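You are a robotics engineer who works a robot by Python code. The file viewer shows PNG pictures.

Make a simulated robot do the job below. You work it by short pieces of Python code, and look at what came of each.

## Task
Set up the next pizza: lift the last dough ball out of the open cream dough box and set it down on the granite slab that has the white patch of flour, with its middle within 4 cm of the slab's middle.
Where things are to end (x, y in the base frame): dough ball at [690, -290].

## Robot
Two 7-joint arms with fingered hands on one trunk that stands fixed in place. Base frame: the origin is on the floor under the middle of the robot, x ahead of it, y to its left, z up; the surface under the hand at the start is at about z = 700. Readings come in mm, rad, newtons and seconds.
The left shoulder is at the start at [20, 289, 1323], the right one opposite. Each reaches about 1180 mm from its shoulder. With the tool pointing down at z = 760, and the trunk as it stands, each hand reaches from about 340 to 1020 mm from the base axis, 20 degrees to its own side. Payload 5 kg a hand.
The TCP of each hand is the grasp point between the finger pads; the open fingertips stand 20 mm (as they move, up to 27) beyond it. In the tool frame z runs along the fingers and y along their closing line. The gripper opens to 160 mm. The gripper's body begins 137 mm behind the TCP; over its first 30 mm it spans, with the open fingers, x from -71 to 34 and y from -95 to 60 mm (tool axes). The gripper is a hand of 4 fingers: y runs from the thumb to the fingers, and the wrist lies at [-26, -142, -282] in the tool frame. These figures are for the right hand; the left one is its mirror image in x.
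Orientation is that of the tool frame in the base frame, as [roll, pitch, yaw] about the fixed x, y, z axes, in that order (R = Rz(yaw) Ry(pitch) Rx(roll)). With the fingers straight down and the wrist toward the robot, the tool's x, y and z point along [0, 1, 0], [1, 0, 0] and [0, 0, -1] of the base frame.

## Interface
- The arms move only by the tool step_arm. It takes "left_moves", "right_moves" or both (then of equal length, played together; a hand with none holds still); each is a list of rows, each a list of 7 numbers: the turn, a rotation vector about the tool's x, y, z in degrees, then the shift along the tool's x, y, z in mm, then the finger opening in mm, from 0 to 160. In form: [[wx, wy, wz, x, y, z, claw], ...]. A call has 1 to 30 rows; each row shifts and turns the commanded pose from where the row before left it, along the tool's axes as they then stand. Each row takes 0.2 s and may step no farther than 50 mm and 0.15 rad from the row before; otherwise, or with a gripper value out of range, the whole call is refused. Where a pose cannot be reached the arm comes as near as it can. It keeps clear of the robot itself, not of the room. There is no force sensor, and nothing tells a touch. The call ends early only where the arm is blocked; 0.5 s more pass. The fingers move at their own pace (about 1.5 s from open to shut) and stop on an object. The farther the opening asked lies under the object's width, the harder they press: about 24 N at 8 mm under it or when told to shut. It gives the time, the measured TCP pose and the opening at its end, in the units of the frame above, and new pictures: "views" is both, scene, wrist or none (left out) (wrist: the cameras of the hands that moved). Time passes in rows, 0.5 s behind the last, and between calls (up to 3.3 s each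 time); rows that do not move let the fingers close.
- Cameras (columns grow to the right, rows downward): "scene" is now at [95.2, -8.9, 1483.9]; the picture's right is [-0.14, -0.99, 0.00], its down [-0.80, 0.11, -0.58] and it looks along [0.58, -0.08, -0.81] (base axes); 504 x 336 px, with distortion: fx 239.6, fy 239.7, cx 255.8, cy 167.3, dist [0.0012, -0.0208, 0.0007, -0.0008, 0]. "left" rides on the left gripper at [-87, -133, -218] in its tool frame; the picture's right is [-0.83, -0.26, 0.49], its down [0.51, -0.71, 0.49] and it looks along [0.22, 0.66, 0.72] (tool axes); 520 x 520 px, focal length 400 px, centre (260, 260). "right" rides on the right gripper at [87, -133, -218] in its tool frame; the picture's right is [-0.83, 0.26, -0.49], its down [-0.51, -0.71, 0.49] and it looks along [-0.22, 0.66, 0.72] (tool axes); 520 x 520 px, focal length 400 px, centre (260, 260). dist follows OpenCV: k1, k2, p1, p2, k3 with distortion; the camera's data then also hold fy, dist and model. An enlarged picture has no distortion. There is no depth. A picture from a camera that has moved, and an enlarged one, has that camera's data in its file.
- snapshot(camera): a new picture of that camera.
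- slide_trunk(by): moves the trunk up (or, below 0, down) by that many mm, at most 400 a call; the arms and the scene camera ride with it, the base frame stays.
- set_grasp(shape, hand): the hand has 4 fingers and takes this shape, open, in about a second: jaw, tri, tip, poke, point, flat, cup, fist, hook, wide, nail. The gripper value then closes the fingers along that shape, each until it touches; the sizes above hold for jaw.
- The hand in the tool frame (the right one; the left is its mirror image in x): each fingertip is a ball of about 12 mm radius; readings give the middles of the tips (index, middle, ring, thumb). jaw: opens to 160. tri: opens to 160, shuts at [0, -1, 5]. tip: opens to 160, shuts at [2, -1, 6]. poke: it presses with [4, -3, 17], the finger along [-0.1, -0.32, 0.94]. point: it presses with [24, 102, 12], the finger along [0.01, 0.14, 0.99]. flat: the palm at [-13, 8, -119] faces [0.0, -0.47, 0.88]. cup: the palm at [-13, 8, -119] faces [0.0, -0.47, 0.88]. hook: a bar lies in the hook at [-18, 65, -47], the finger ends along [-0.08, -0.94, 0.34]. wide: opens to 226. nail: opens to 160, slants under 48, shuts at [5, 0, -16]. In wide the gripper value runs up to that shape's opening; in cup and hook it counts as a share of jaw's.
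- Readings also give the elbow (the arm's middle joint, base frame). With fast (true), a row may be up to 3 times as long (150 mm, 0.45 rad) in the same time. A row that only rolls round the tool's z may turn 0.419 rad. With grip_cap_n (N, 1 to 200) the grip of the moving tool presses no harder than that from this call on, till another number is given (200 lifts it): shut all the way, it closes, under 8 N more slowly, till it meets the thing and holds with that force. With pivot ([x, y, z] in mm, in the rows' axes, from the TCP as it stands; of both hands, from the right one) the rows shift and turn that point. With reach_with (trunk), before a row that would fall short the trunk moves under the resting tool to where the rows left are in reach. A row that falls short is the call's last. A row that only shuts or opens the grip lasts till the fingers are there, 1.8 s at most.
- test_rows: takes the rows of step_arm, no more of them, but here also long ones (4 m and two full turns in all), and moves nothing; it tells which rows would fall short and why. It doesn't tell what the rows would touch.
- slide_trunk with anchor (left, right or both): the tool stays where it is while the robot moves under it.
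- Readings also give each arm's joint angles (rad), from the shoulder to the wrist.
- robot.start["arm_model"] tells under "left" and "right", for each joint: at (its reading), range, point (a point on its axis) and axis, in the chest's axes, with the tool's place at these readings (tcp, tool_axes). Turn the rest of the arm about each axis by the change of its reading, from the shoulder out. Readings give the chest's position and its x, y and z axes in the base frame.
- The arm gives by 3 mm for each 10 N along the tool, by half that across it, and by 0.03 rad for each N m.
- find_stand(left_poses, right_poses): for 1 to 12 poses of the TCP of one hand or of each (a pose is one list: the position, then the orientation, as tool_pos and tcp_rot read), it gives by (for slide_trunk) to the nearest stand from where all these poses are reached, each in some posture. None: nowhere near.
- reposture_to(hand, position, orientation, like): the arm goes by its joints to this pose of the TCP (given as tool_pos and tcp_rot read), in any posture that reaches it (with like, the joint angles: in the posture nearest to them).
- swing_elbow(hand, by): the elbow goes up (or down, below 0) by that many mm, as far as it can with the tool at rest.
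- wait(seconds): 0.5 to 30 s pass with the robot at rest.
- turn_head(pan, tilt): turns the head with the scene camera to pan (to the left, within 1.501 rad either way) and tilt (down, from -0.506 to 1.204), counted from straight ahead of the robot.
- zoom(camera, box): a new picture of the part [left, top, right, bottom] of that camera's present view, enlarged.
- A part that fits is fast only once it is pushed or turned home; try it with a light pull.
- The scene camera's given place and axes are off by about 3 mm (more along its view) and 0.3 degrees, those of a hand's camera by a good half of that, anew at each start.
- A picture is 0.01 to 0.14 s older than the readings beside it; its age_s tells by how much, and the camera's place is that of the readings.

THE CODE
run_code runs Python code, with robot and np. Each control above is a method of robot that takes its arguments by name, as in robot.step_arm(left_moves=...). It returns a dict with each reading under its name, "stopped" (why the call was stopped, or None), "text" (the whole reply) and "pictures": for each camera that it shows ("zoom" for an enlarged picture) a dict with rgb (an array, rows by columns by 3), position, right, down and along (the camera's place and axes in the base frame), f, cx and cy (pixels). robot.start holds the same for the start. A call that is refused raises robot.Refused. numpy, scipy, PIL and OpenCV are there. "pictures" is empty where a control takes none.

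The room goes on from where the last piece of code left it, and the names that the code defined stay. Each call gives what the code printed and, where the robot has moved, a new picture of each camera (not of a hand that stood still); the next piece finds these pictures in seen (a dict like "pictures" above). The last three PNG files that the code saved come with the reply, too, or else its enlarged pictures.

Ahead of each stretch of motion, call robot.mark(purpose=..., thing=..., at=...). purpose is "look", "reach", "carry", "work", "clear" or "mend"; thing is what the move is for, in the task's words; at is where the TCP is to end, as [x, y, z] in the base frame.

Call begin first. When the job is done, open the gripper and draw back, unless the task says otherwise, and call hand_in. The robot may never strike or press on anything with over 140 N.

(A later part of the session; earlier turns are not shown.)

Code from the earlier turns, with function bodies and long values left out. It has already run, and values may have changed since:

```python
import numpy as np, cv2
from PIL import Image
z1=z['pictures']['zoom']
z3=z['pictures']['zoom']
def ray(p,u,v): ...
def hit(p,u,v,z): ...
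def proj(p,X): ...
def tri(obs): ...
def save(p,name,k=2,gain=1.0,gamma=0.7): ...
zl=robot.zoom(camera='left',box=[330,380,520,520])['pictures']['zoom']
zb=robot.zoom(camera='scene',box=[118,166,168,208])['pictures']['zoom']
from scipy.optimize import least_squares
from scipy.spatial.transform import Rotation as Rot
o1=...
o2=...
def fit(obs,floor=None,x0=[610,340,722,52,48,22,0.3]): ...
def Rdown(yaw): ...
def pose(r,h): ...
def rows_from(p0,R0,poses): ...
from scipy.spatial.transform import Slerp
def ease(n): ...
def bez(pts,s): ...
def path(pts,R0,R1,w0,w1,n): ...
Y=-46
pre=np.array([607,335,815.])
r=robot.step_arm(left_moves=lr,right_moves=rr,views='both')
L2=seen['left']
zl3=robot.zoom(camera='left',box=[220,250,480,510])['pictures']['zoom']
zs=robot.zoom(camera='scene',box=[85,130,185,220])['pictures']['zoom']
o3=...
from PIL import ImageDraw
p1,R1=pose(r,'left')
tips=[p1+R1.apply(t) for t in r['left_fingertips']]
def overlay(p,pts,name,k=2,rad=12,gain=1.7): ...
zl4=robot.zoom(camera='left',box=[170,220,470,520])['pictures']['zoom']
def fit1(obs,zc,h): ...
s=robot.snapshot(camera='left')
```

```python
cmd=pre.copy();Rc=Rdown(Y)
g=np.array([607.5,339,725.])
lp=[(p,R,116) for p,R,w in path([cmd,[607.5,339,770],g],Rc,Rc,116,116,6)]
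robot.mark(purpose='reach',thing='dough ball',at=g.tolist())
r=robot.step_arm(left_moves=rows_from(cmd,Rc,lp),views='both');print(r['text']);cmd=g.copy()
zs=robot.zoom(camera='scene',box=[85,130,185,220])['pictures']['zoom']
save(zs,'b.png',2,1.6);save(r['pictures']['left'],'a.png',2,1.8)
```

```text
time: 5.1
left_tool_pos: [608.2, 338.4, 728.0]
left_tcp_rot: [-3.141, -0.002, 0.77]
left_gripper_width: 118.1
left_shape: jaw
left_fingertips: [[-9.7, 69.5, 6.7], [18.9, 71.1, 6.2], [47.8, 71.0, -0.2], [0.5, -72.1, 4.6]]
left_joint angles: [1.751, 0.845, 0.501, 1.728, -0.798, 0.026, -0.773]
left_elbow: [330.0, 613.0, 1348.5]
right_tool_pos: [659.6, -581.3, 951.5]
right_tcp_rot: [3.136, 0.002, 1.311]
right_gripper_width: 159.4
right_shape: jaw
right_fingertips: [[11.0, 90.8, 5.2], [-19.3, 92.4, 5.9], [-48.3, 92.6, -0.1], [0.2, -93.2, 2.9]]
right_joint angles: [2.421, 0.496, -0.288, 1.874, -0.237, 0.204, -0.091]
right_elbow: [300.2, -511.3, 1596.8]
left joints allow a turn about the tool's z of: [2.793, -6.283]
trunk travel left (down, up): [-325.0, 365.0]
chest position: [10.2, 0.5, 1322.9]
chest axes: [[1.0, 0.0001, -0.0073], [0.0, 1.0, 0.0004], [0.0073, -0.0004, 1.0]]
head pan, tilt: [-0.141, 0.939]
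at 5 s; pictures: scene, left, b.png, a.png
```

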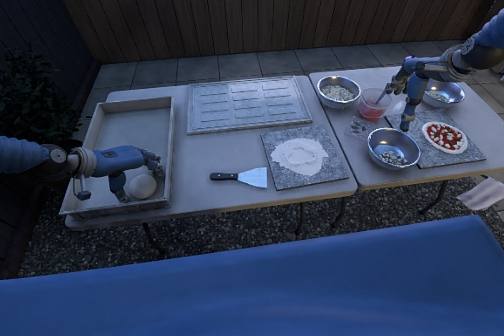

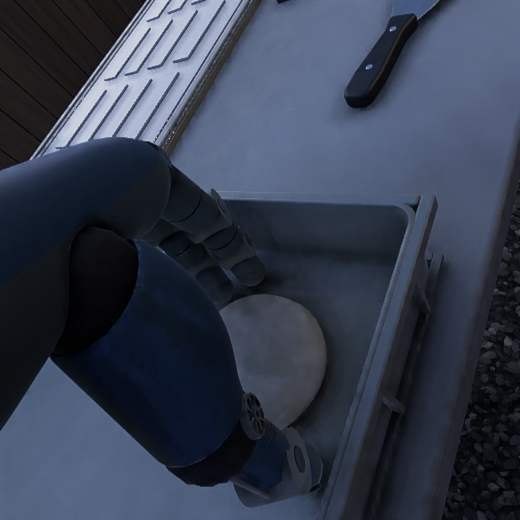

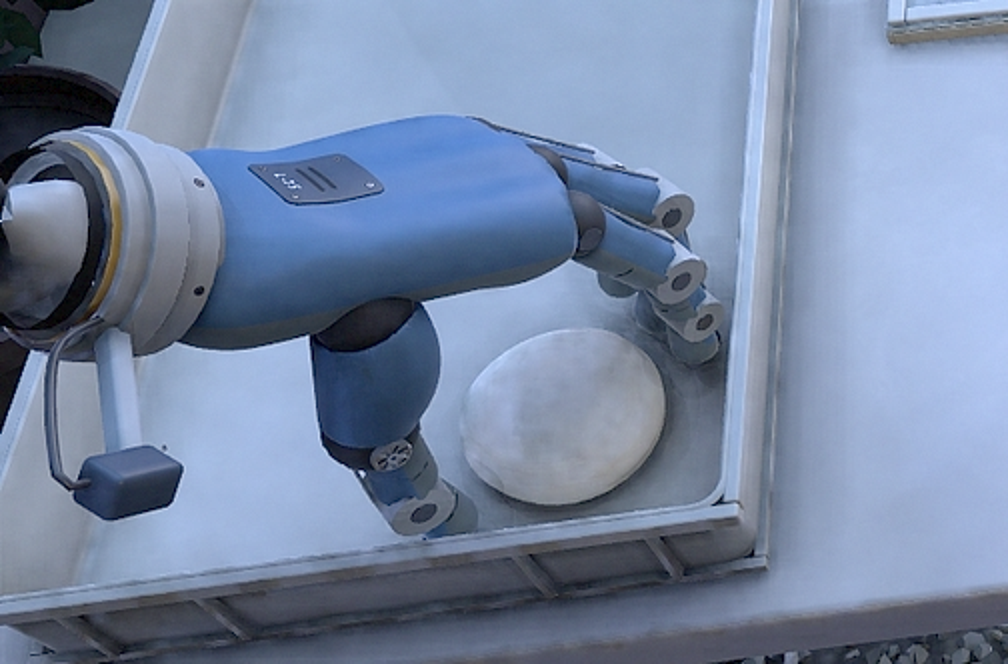

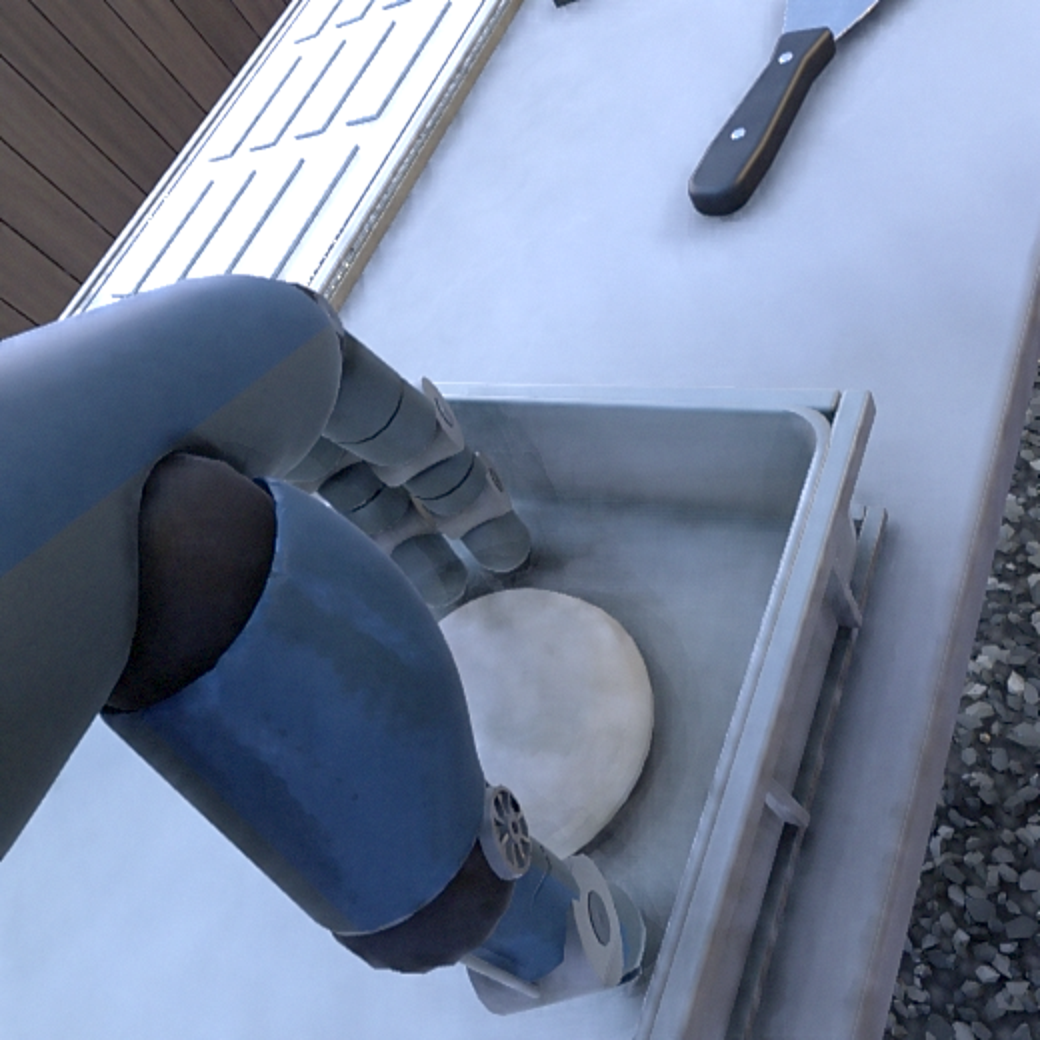

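```python
L3=seen['left']
o4=np.array([(440,621),(470,600),(505,589),(540,589),(580,599),(615,622),(640,660),(653,700),(652,740),(638,782),(612,820),(580,848)])/2
for f in (None,700,703): print(f,fit([(zl3,o3),(L3,o4),(zl,o2)],f))
print('flange',tri([(zl3,958/2,260/2),(L3,883/2,511/2)]))
print('rim',tri([(zl3,905/2,111/2),(L3,843/2,391/2)]))
print('rib',tri([(zl3,924/2,455/2),(L3,861/2,620/2)]),tri([(zl3,848/2,778/2),(L3,808/2,820/2)]))
print('rivet',tri([(L2,393,139),(L3,738/2,134/2)]))
```

```text
None (array([614. , 345.9, 717.1,  50.7,  48. ,  27.5,  10.7]), np.float64(0.45))
700 (array([613.1, 345.8, 719.7,  51.3,  47.8,  19.8,   2.9]), np.float64(0.49))
703 (array([612.9, 345.8, 720.3,  51.5,  47.7,  17.4,   1.6]), np.float64(0.51))
flange (array([520.13998425, 240.2287691 , 701.35030553]), [array([-2.3,  0.4]), array([ 1.5, -0.3])])
rim (array([521.36130849, 239.01242291, 764.58492897]), [array([-2.4,  0.6]), array([ 1.6, -0.5])])
rib (array([514.05913125, 284.79866358, 715.72614338]), [array([-1.1,  0.2]), array([ 0.7, -0.2])]) (array([512.42717745, 344.05303884, 718.38792154]), [array([-1.1,  0.8]), array([ 0.7, -0.5])])
rivet (array([623.80608592,  60.61432354, 716.89455123]), [array([-0.7,  0.3]), array([ 0.9, -0.4])])
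at 5 s; pictures: none, as the robot has not moved
```

```python
robot.mark(purpose='reach',thing='dough ball',at=[608,339,725])
r=robot.step_arm(left_moves=[[0,0,0,0,0,3,108],[0,0,0,0,0,0,78]],grip_cap_n=14,views='both');print(r['text']);cmd=cmd+[0,0,-3]
zs=robot.zoom(camera='scene',box=[85,130,185,220])['pictures']['zoom']
save(zs,'b.png',2,1.6);save(r['pictures']['left'],'a.png',2,1.8)
```

```text
time: 6.5
left_tool_pos: [608.1, 337.0, 724.1]
left_tcp_rot: [3.141, -0.004, 0.77]
left_gripper_width: 81.5
left_shape: jaw
left_fingertips: [[-10.3, 51.8, 6.3], [19.0, 53.9, 5.7], [48.6, 49.3, -1.0], [0.4, -55.6, 4.9]]
left_joint angles: [1.74, 0.848, 0.508, 1.724, -0.803, 0.03, -0.777]
left_elbow: [329.3, 612.2, 1346.5]
right_tool_pos: [659.6, -581.4, 951.4]
right_tcp_rot: [3.136, 0.002, 1.311]
right_gripper_width: 159.4
right_shape: jaw
right_fingertips: [[11.0, 90.8, 5.2], [-19.3, 92.4, 5.9], [-48.3, 92.6, -0.1], [0.2, -93.2, 2.9]]
right_joint angles: [2.421, 0.496, -0.288, 1.874, -0.237, 0.204, -0.091]
right_elbow: [301.1, -510.2, 1596.2]
left joints allow a turn about the tool's z of: [2.793, -6.283]
trunk travel left (down, up): [-325.0, 365.0]
chest position: [10.1, 0.4, 1322.9]
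chest axes: [[1.0, 0.0, -0.0073], [0.0, 1.0, 0.0004], [0.0073, -0.0004, 1.0]]
head pan, tilt: [-0.141, 0.939]
at 7 s; pictures: scene, left, b.png, a.png
```

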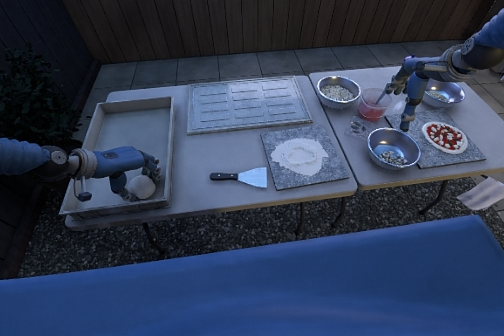

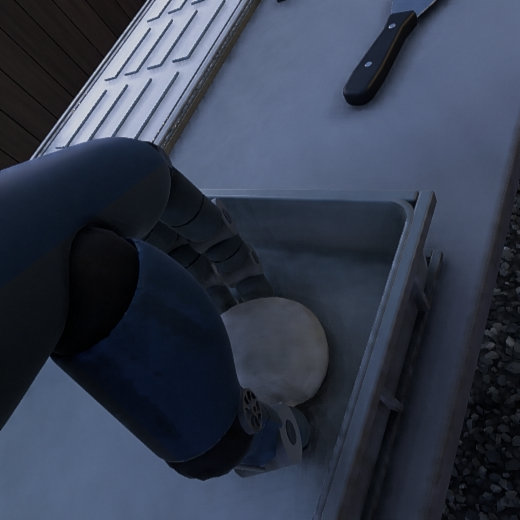

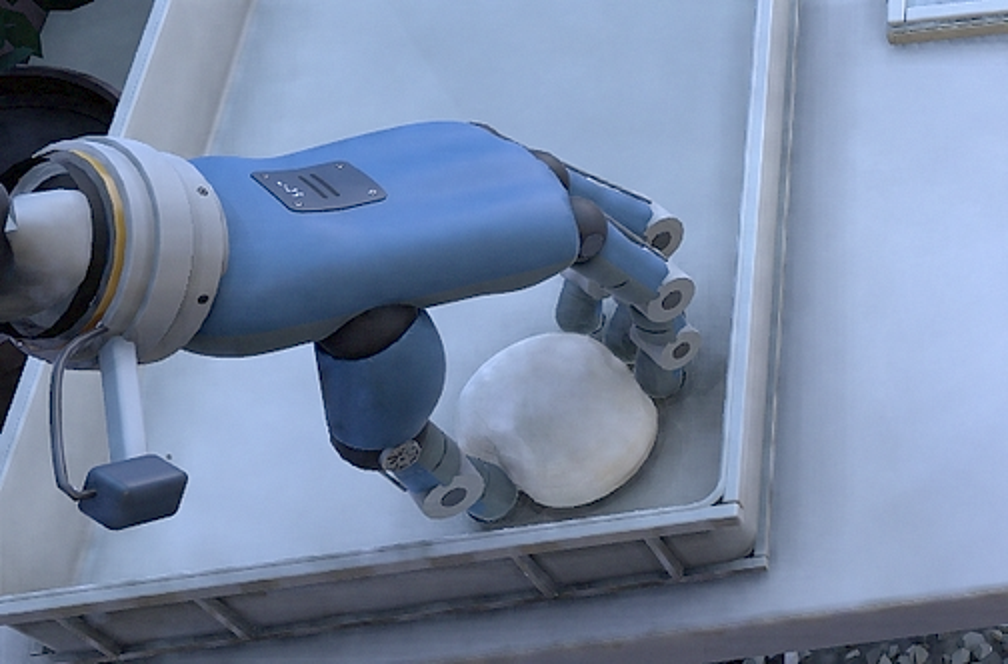

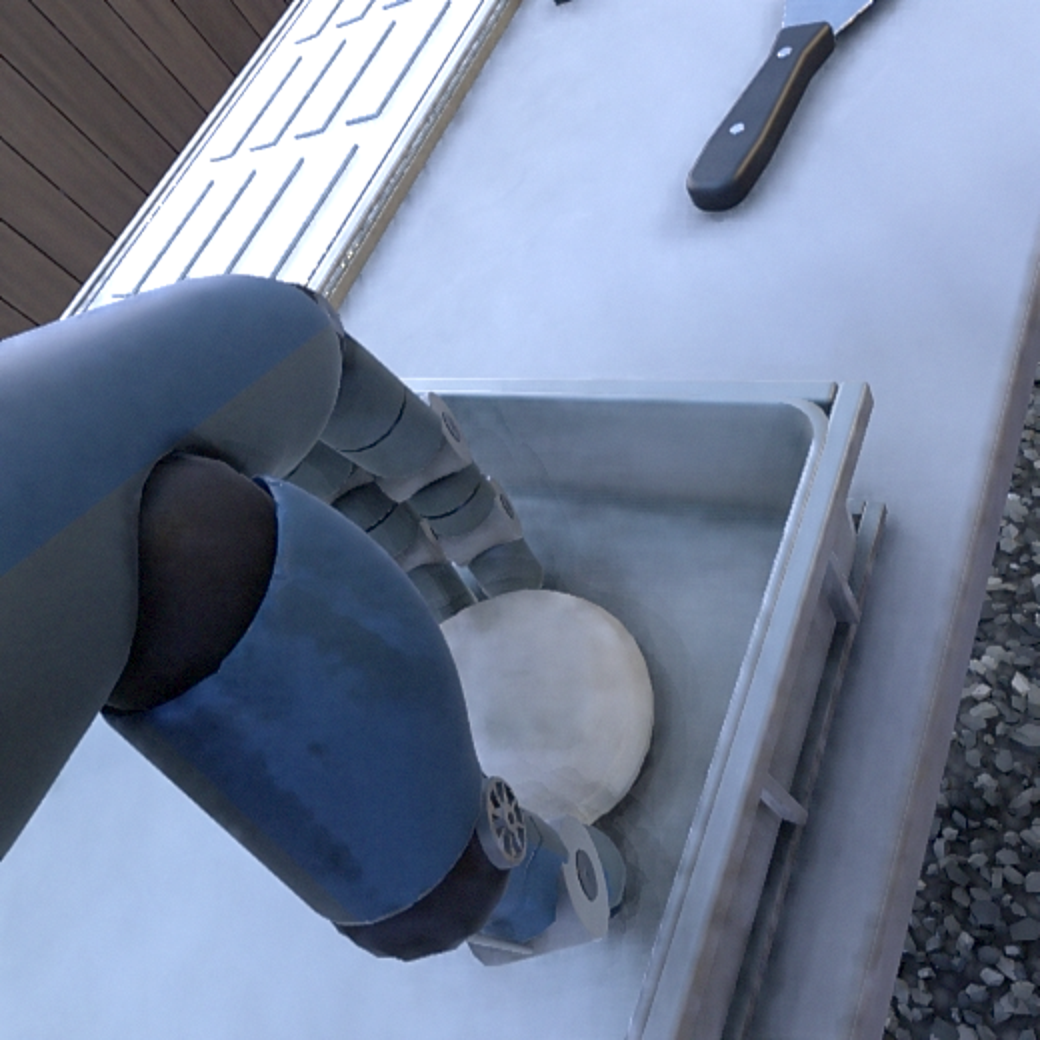

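```python
robot.mark(purpose='carry',thing='dough ball',at=[686,-294,734])
rows=[[0,0,0,0,0,0,70]]+[[0,0,0,0,0,-d,70] for d in (5,10,15,20,20,15)]
r=robot.step_arm(left_moves=rows,views='both');print(r['text']);cmd=cmd+[0,0,85]
zs=robot.zoom(camera='scene',box=[75,120,175,210])['pictures']['zoom']
save(zs,'b.png',2,1.6);save(r['pictures']['left'],'a.png',2,1.8)
```

```text
time: 9.4
left_tool_pos: [607.6, 335.8, 810.1]
left_tcp_rot: [3.139, -0.005, 0.77]
left_gripper_width: 68.6
left_shape: jaw
left_fingertips: [[-9.8, 46.7, 6.9], [19.9, 47.1, 6.3], [47.7, 47.8, -0.2], [-0.2, -48.5, 5.4]]
left_joint angles: [1.998, 0.836, 0.356, 1.854, -0.757, 0.0, -0.731]
left_elbow: [312.7, 613.3, 1423.4]
right_tool_pos: [659.5, -581.8, 951.4]
right_tcp_rot: [3.136, 0.002, 1.311]
right_gripper_width: 159.4
right_shape: jaw
right_fingertips: [[11.0, 90.8, 5.2], [-19.3, 92.4, 5.9], [-48.3, 92.6, -0.1], [0.2, -93.2, 2.9]]
right_joint angles: [2.421, 0.496, -0.288, 1.873, -0.237, 0.202, -0.091]
right_elbow: [301.1, -510.2, 1596.2]
left joints allow a turn about the tool's z of: [2.967, -6.283]
trunk travel left (down, up): [-325.0, 365.0]
chest position: [9.9, 0.3, 1322.9]
chest axes: [[1.0, 0.0, -0.0071], [0.0, 1.0, 0.0005], [0.0071, -0.0005, 1.0]]
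head pan, tilt: [-0.141, 0.939]
at 9 s; pictures: scene, left, b.png, a.png
```

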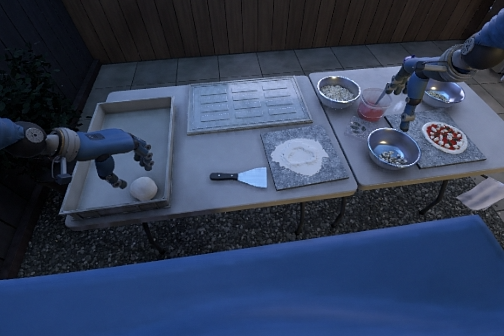

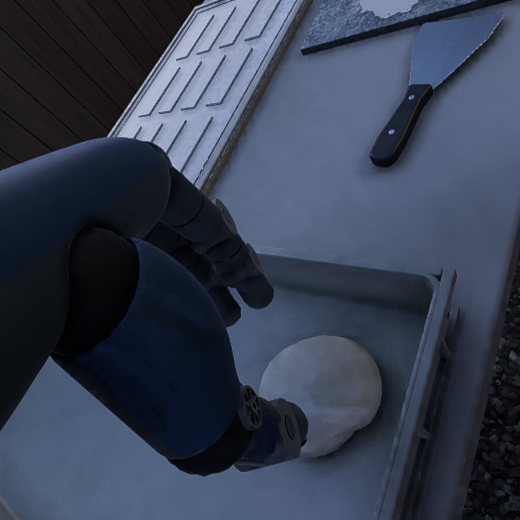

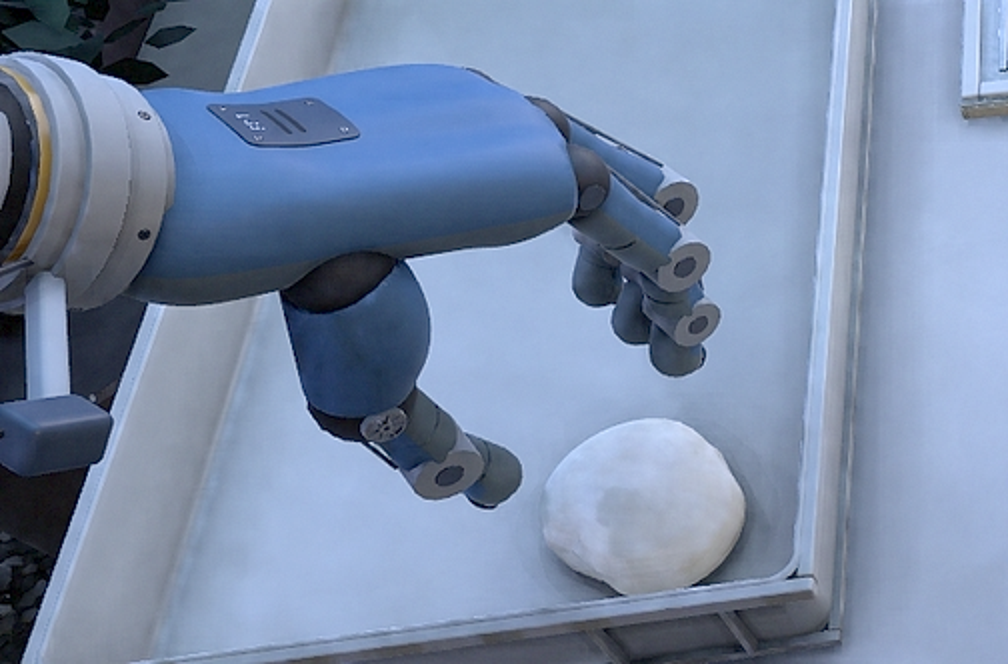

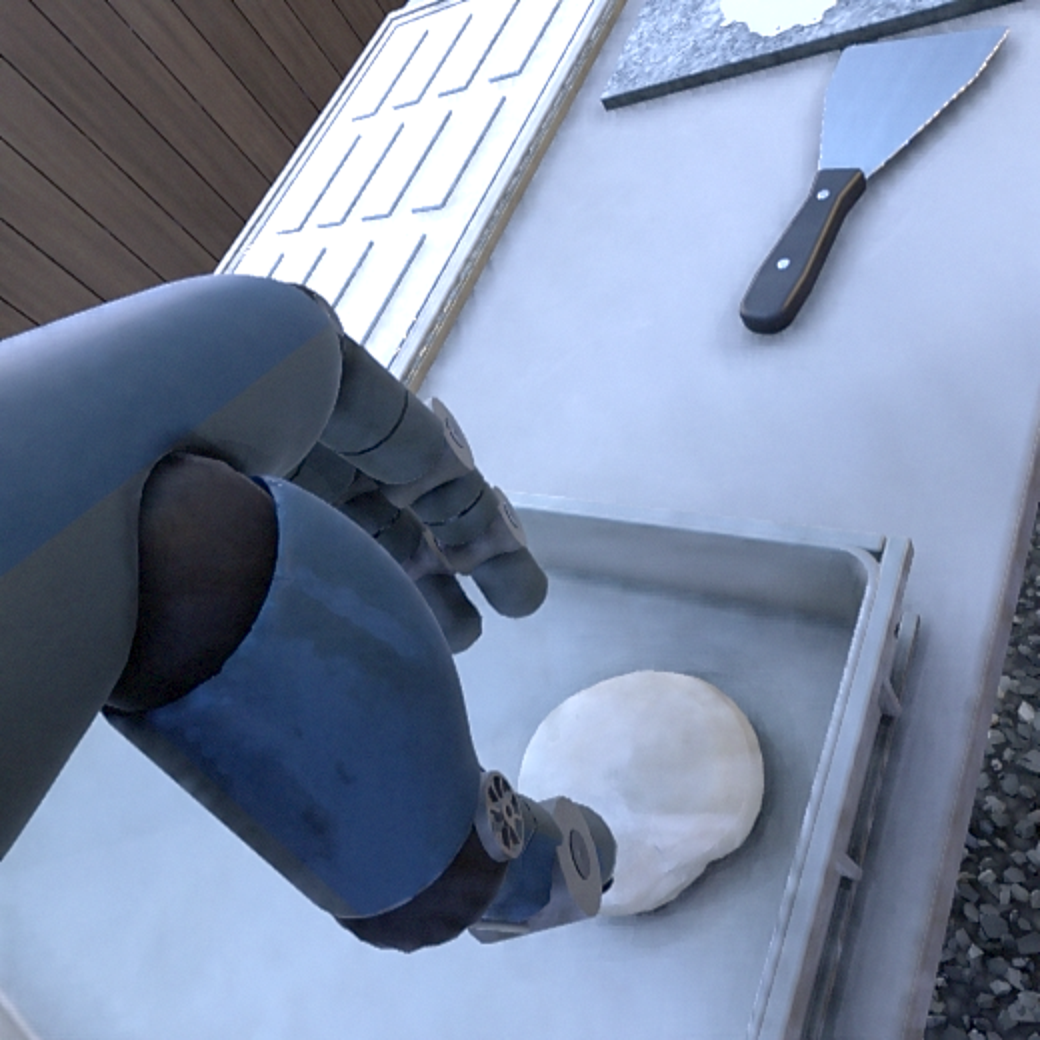

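```python
r_l=r
zl5=robot.zoom(camera='left',box=[230,300,420,490])['pictures']['zoom']
zb2=robot.zoom(camera='scene',box=[118,166,168,208])['pictures']['zoom']
save(zl5,'a.png',2,1.8,0.9);save(zb2,'b.png',2,1.6,0.9)
print({a:b for a,b in zl5.items() if a!='rgb'})
```

```text
{'position': array([ 452.3,  372.4, 1027.6]), 'right': array([-0.7769, -0.3937, -0.4913]), 'down': array([-0.1272,  0.8624, -0.49  ]), 'along': array([ 0.6166, -0.3183, -0.72  ]), 'f': 1095.5, 'cx': 82.1, 'cy': -109.5, 'age_s': 0.11}
at 9 s; pictures: a.png, b.png
```

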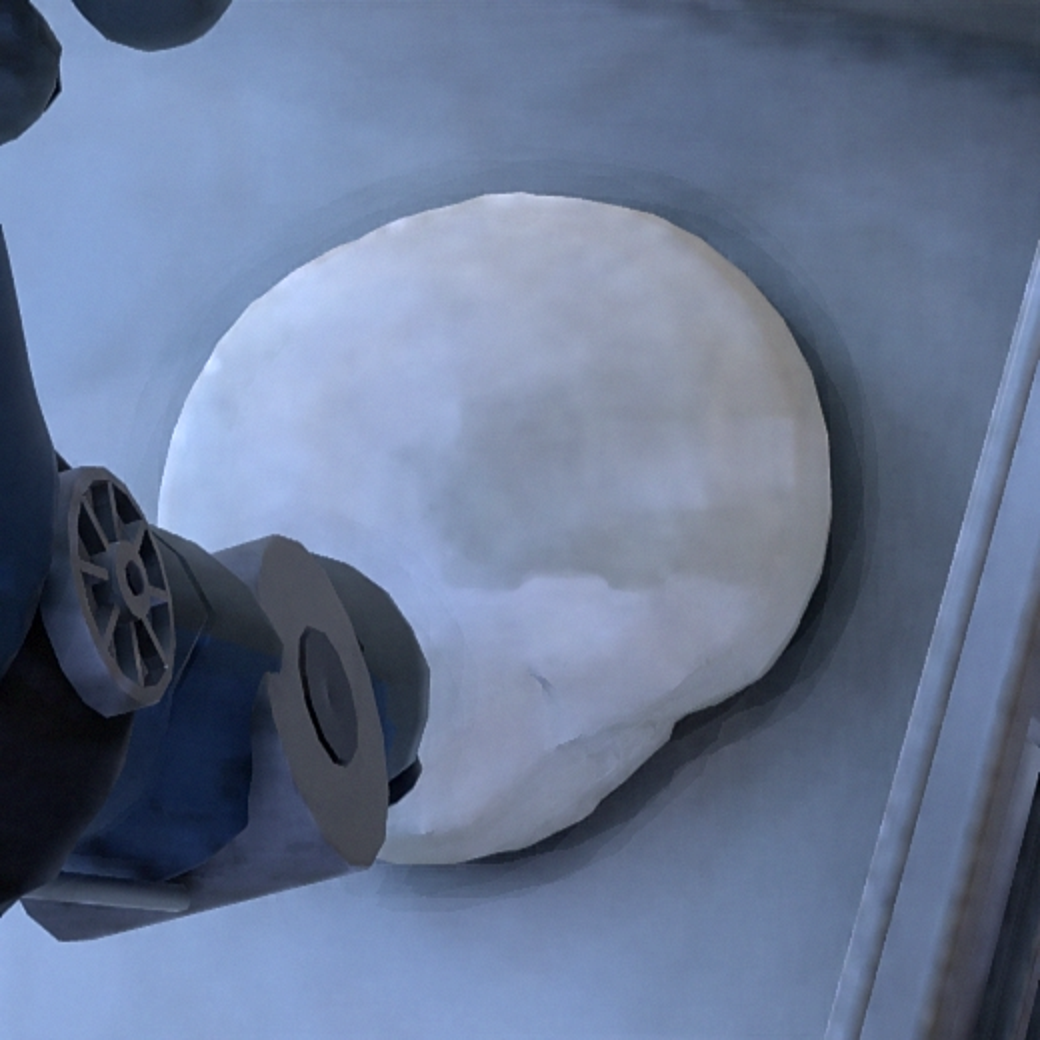

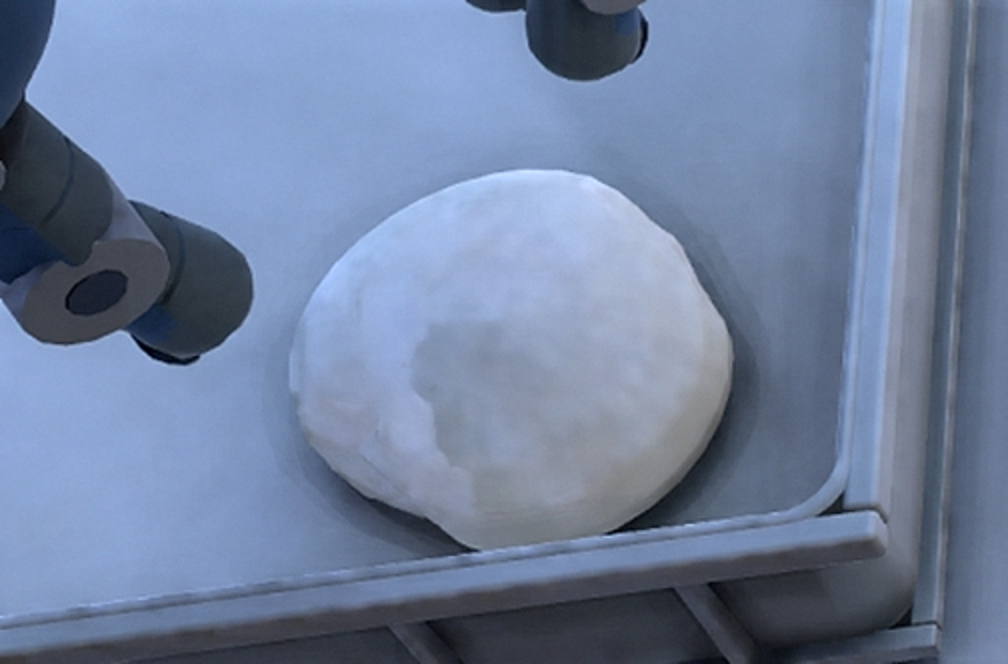

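```python
o5=np.array([(158,520),(168,450),(195,385),(240,317),(300,268),(370,232),(450,205),(520,193),(600,202),(670,222),(740,268),(795,340),(825,425),(831,510),(820,590),(790,645),(755,682),(680,720),(640,770),(590,815),(530,847),(460,863),(385,862)])/2
o6=np.array([(289,370),(297,325),(325,275),(370,230),(430,194),(490,174),(550,169),(595,178),(640,208),(680,245),(705,295),(728,325),(733,365),(720,420),(685,475),(640,515),(605,535),(475,549),(428,519),(365,495),(320,460),(300,425)])/2
print('hand',fit1([(zl5,o5)],717,26),'scene',fit1([(zb2,o6)],717,26))
print('before: hand',fit1([(zl3,o3)],717,26),'scene',fit1([(zb,o1)],717,26))
p1,R1=pose(r_l,'left')
for nm,ob in [('thumb cap',[(zl5,328/2,695/2),(zb2,96/2,291/2)]),('index cap',[(r_l['pictures']['left'],510/2,512/2),(zs,697/2,323/2)]),('index pip',[(r_l['pictures']['left'],452/2,432/2),(zs,685/2,267/2)]),('thumb up',[(zl5,133/2,577/2),(zs,383/2,425/2)])]:
    X,e=tri(ob);print(nm,X.round(1),R1.inv().apply(X-p1).round(1),e)
# top views at z=717
def topview(p,z,x0=500,x1=700,y0=220,y1=440,k=4):
    xs=np.arange(x1,x0,-1/k);ys=np.arange(y1,y0,-1/k);XX,YY=np.meshgrid(xs,ys,indexing='ij')
    d=np.stack([XX,YY,np.full_like(XX,z)],-1)-p['position'];w=d@p['along']
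    u=p['cx']+p['f']*(d@p['right'])/w;v=p['cy']+p['f']*(d@p['down'])/w
    im=cv2.remap(p['rgb'],u.astype(np.float32),v.astype(np.float32),cv2.INTER_CUBIC)
    im=(np.clip(im/255*1.7,0,1)**0.8*255).astype(np.uint8)
    for x in range(x0,x1,20):
        cv2.line(im,(0,int((x1-x)*k)),(im.shape[1],int((x1-x)*k)),(255,255,0),1);cv2.putText(im,str(x),(2,int((x1-x)*k)-2),0,0.45,(255,0,0),1)
    for y in range(y0,y1,20):
        cv2.line(im,(int((y1-y)*k),0),(int((y1-y)*k),im.shape[0]),(255,255,0),1);cv2.putText(im,str(y),(int((y1-y)*k)+2,12),0,0.45,(255,0,0),1)
    return im
Image.fromarray(topview(r_l['pictures']['left'],717)).save('a.png');Image.fromarray(topview(zb2,717)).save('b.png')
```

```text
hand (array([605.3, 343.8,  45.6,  54.9, 135.2]), np.float64(1.25)) scene (array([603.5, 336.4,  44.9,  54.6, 133.7]), np.float64(1.31))
before: hand (array([614.1, 346.2,  51.4,  48.3,  20.6]), np.float64(0.34)) scene (array([614.6, 340.6,  51.1,  48.6,  34.7]), np.float64(0.46))
thumb cap [559.9 374.8 824. ] [ -7.  -61.2 -14.1] [array([-1.8, -1.7]), array([-0.3,  1. ])]
index cap [635.  278.3 819.9] [-20.3  60.4  -9.7] [array([1.1, 0.4]), array([-0.2, -0.9])]
index pip [637.3 270.6 859.4] [-23.8  67.7 -49.3] [array([2.5, 0.7]), array([-0.7, -1.9])]
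thumb up [547.7 372.5 881.8] [-17.1 -67.8 -72. ] [array([-1.4, -1. ]), array([-0. ,  0.3])]
at 9 s; pictures: a.png, b.png
```

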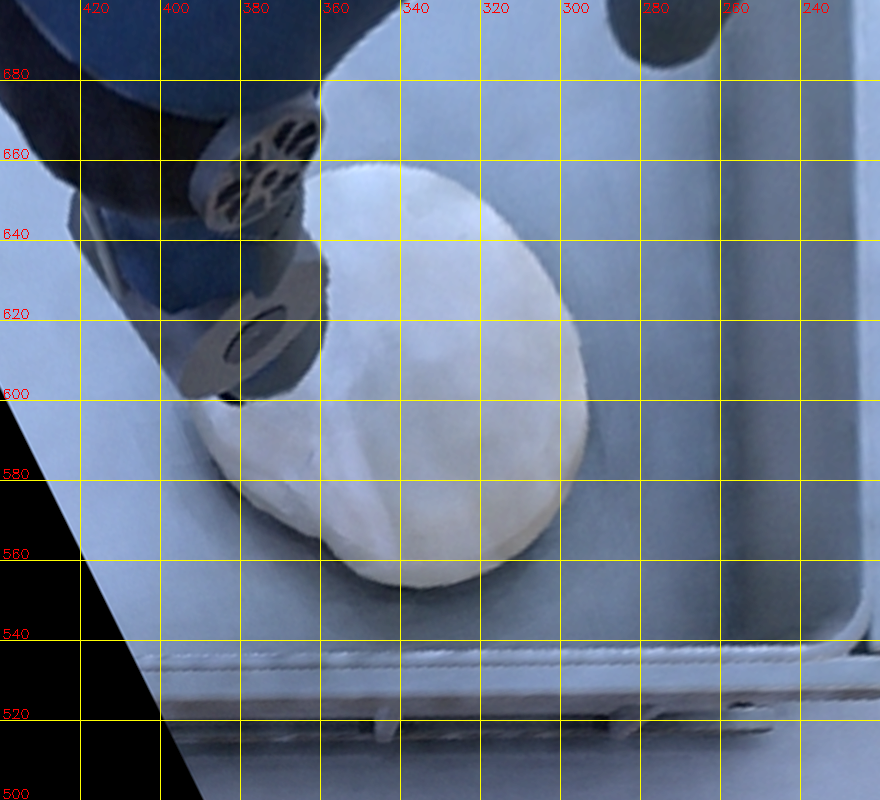

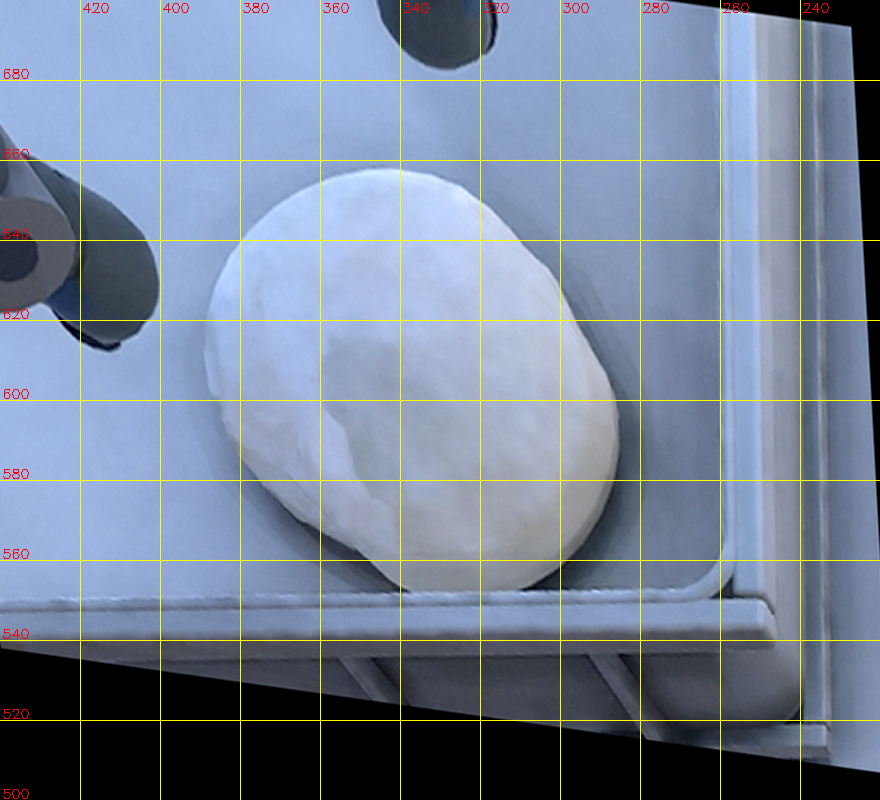

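```python
Y2=-52
g=np.array([596.2,336,716.5])
lp=path([cmd,[596,336,790],[596.2,336,760],g],Rc,Rdown(Y2),104,104,8)
sl=Slerp([0,1],Rot.concatenate([Rc,Rdown(Y2)]))
lp=[(p,sl(min(1,(i+1)/4)),104) for i,(p,R,w) in enumerate(lp)]
print([p.round() for p,_,_ in lp])
robot.mark(purpose='mend',thing='dough ball',at=[597,335,719])
r=robot.step_arm(left_moves=rows_from(cmd,Rc,lp),views='both');print(r['text']);cmd=g.copy();Rc=Rdown(Y2)
zs=robot.zoom(camera='scene',box=[95,145,175,215])['pictures']['zoom']
zl6=robot.zoom(camera='left',box=[170,220,470,520])['pictures']['zoom']
save(zs,'b.png',2,1.6);save(zl6,'a.png',2,2.0)
```

```text
[array([605., 338., 803.]), array([602., 338., 795.]), array([599., 337., 785.]), array([598., 336., 772.]), array([597., 336., 756.]), array([596., 336., 741.]), array([596., 336., 727.]), array([596., 336., 716.])]
time: 11.6
left_tool_pos: [598.4, 334.0, 724.4]
left_tcp_rot: [3.139, -0.003, 0.663]
left_gripper_width: 104.4
left_shape: jaw
left_fingertips: [[-10.7, 62.8, 6.9], [19.0, 62.8, 6.2], [47.7, 64.5, 0.3], [-0.5, -65.5, 4.7]]
left_joint angles: [1.667, 0.913, 0.635, 1.705, -0.831, -0.087, -0.899]
left_elbow: [310.3, 629.2, 1324.0]
right_tool_pos: [660.1, -582.2, 951.4]
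right_tcp_rot: [3.136, 0.002, 1.311]
right_gripper_width: 159.4
right_shape: jaw
right_fingertips: [[11.0, 90.8, 5.2], [-19.3, 92.4, 5.9], [-48.3, 92.6, -0.1], [0.2, -93.2, 2.9]]
right_joint angles: [2.419, 0.497, -0.286, 1.871, -0.237, 0.202, -0.091]
right_elbow: [302.7, -510.0, 1592.8]
left joints allow a turn about the tool's z of: [2.793, -6.283]
trunk travel left (down, up): [-325.0, 365.0]
chest position: [7.8, -1.3, 1322.9]
chest axes: [[1.0, 0.0001, -0.0062], [-0.0001, 1.0, 0.0007], [0.0062, -0.0007, 1.0]]
head pan, tilt: [-0.141, 0.939]
at 12 s; pictures: scene, left, b.png, a.png
```

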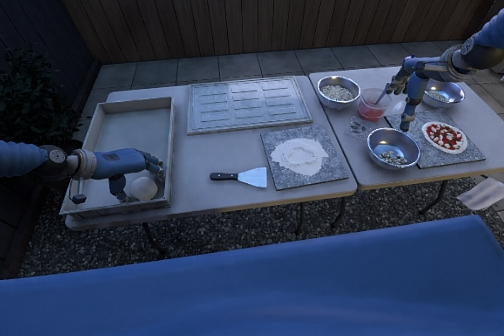

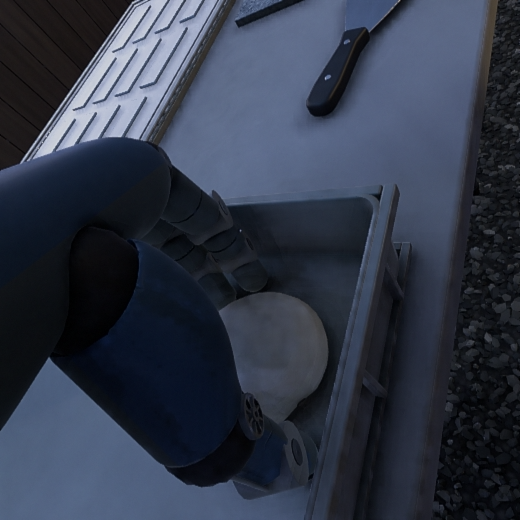

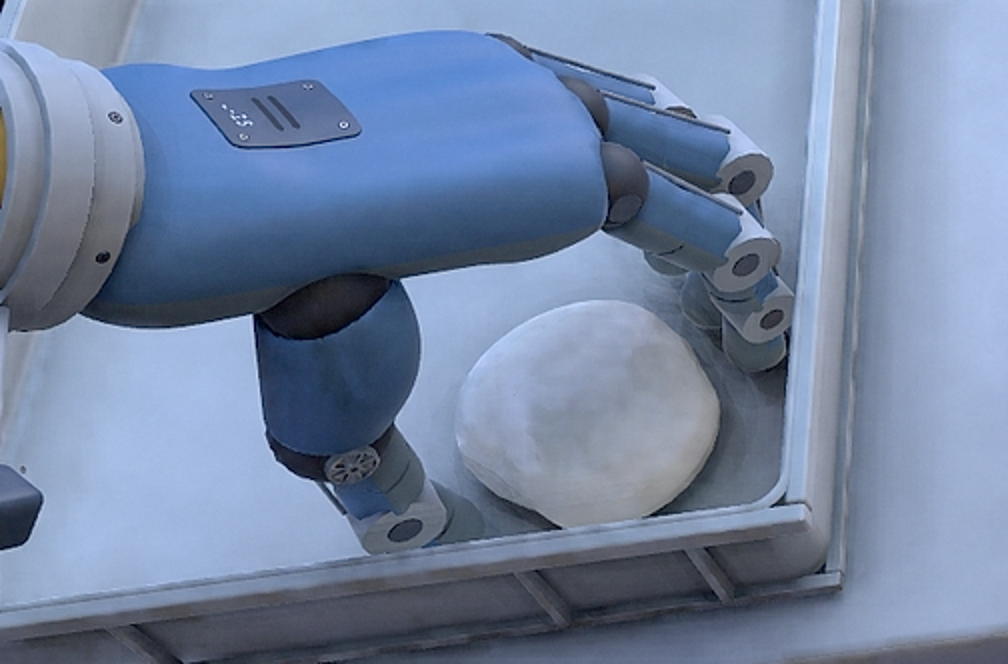

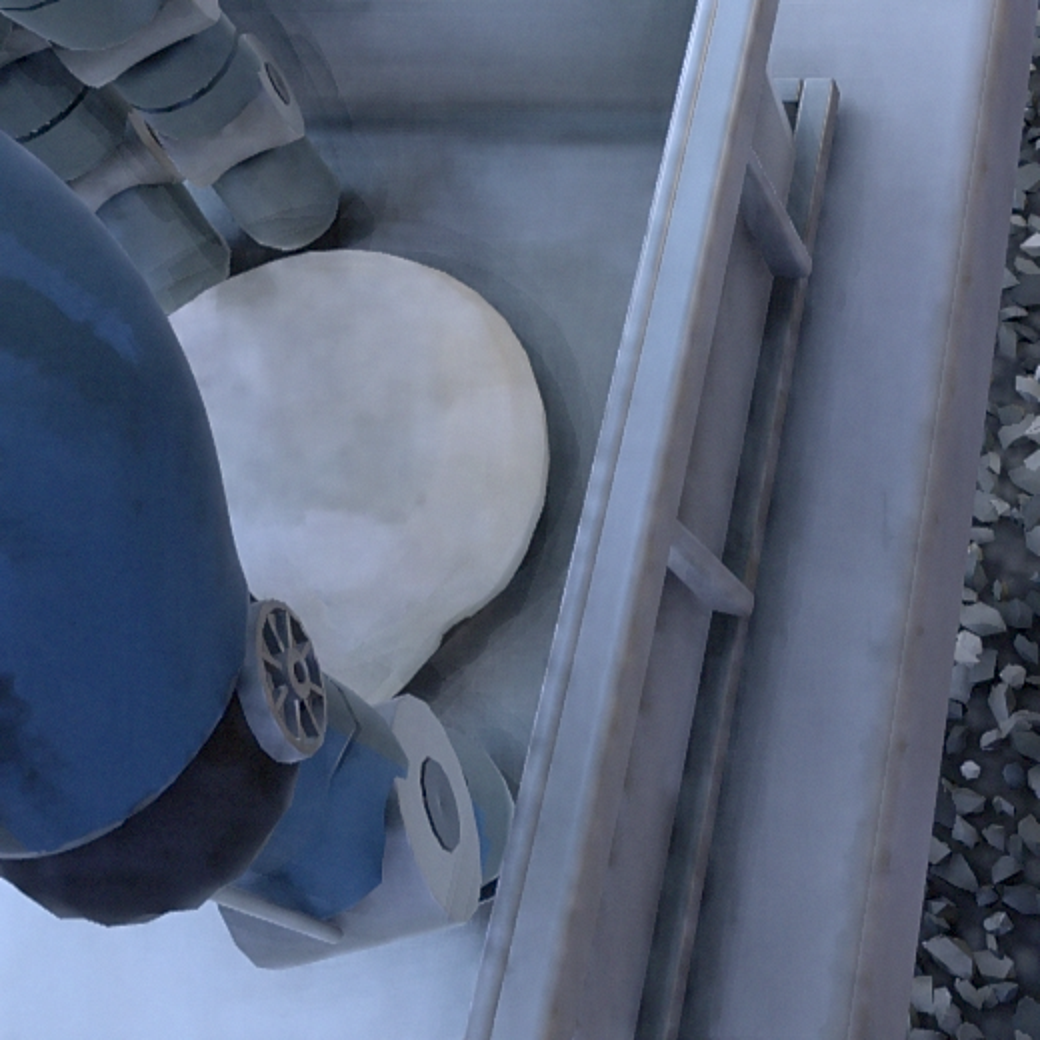

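```python
robot.mark(purpose='mend',thing='dough ball',at=[597,335,724])
r=robot.step_arm(left_moves=[[0,0,0,0,0,-5,96],[0,0,0,0,0,0,46]],grip_cap_n=24,views='both');print(r['text']);cmd=cmd+[0,0,5]
zs=robot.zoom(camera='scene',box=[95,145,175,215])['pictures']['zoom']
zl6=robot.zoom(camera='left',box=[170,220,470,520])['pictures']['zoom']
save(zs,'b.png',2,1.6);save(zl6,'a.png',2,2.0)
```

```text
time: 12.6
left_tool_pos: [597.9, 334.0, 724.8]
left_tcp_rot: [3.139, -0.001, 0.665]
left_gripper_width: 65.5
left_shape: jaw
left_fingertips: [[-11.3, 43.0, 6.5], [18.8, 47.1, 4.5], [47.7, 45.4, 0.5], [-2.0, -38.2, 2.8]]
left_joint angles: [1.679, 0.908, 0.62, 1.712, -0.829, -0.08, -0.892]
left_elbow: [314.2, 627.7, 1330.0]
right_tool_pos: [659.8, -582.1, 951.3]
right_tcp_rot: [3.136, 0.002, 1.311]
right_gripper_width: 159.4
right_shape: jaw
right_fingertips: [[11.0, 90.8, 5.2], [-19.3, 92.4, 5.9], [-48.3, 92.6, -0.1], [0.2, -93.2, 2.9]]
right_joint angles: [2.421, 0.496, -0.288, 1.874, -0.237, 0.204, -0.091]
right_elbow: [300.5, -511.7, 1591.6]
left joints allow a turn about the tool's z of: [2.793, -6.283]
trunk travel left (down, up): [-325.0, 365.0]
chest position: [10.3, -0.0, 1321.6]
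chest axes: [[1.0, -0.0001, -0.0073], [0.0001, 1.0, 0.0004], [0.0073, -0.0004, 1.0]]
head pan, tilt: [-0.141, 0.939]
at 13 s; pictures: scene, left, b.png, a.png
```

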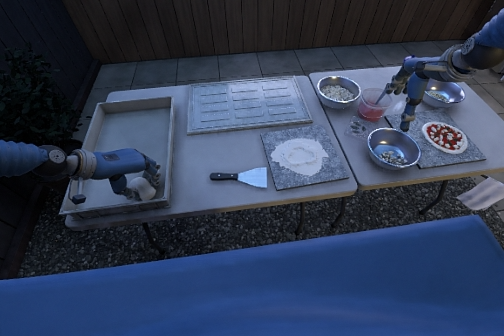

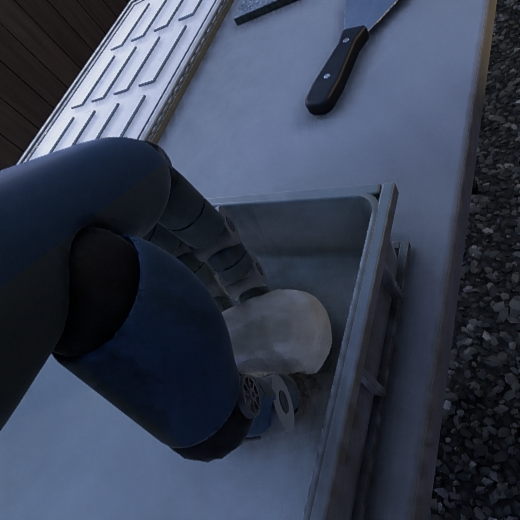

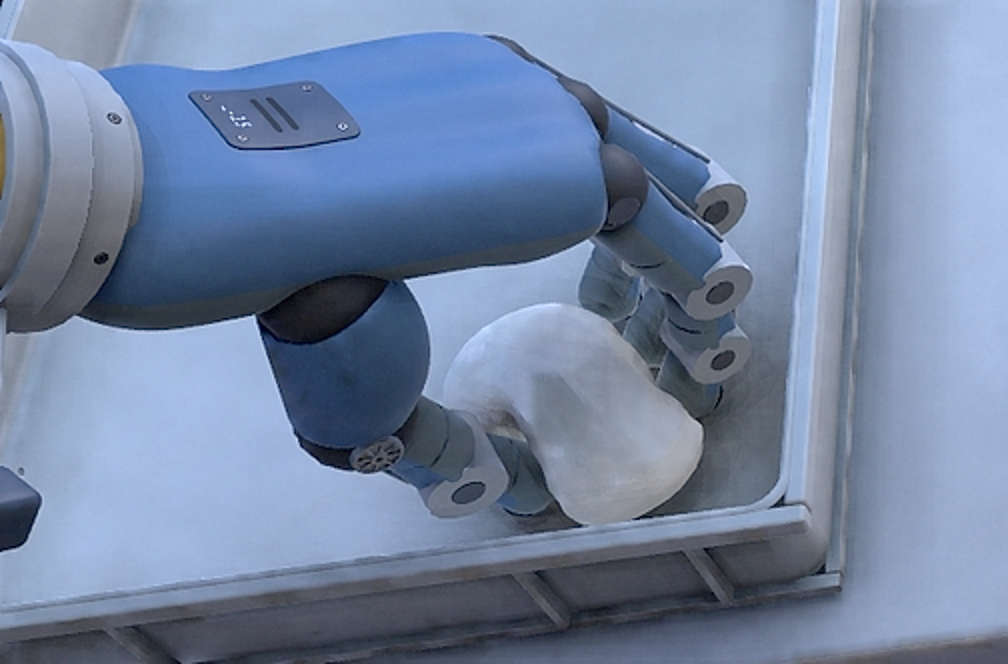

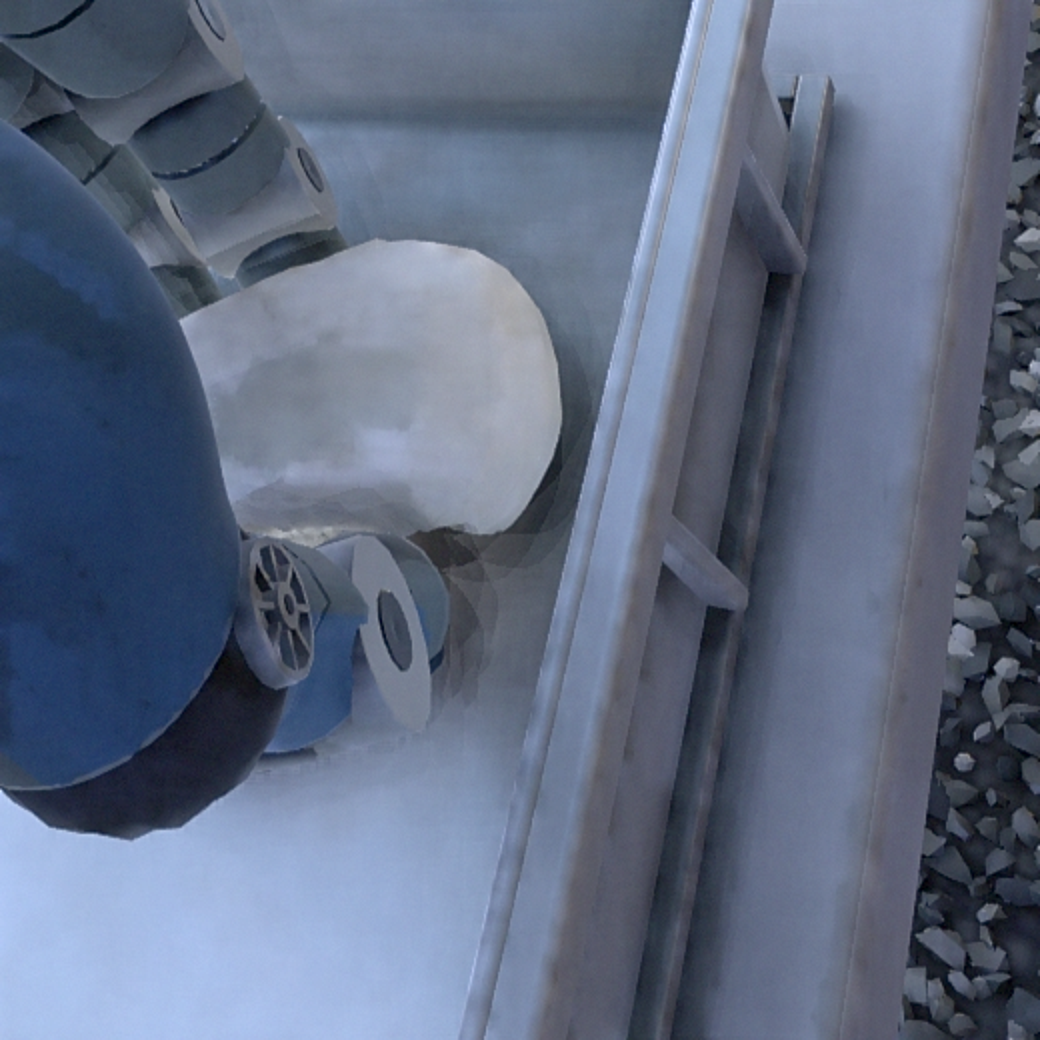

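```python
r=robot.wait(seconds=0.5);print(r['text'])
zs=robot.zoom(camera='scene',box=[115,160,171,208])['pictures']['zoom']
zl6=robot.zoom(camera='left',box=[190,250,370,430])['pictures']['zoom']
save(zs,'b.png',2,1.6);save(zl6,'a.png',2,2.0)
```

```text
time: 13.9
left_tool_pos: [597.8, 333.8, 725.2]
left_tcp_rot: [3.139, -0.001, 0.665]
left_gripper_width: 44.2
left_shape: jaw
left_fingertips: [[-11.6, 34.6, 5.6], [19.5, 36.4, 7.3], [48.1, 30.6, 0.0], [-1.6, -37.2, 5.0]]
left_joint angles: [1.681, 0.908, 0.618, 1.714, -0.829, -0.082, -0.892]
left_elbow: [311.5, 630.3, 1329.0]
right_tool_pos: [659.5, -582.0, 951.4]
right_tcp_rot: [3.136, 0.002, 1.311]
right_gripper_width: 159.4
right_shape: jaw
right_fingertips: [[11.0, 90.8, 5.2], [-19.3, 92.4, 5.9], [-48.3, 92.6, -0.1], [0.2, -93.2, 2.9]]
right_joint angles: [2.421, 0.496, -0.288, 1.874, -0.237, 0.204, -0.091]
right_elbow: [300.5, -511.7, 1591.6]
trunk travel left (down, up): [-325.0, 365.0]
chest position: [10.1, -0.0, 1321.7]
chest axes: [[1.0, 0.0, -0.0071], [0.0, 1.0, 0.0004], [0.0071, -0.0004, 1.0]]
head pan, tilt: [-0.141, 0.939]
at 14 s; pictures: scene, left, b.png, a.png
```

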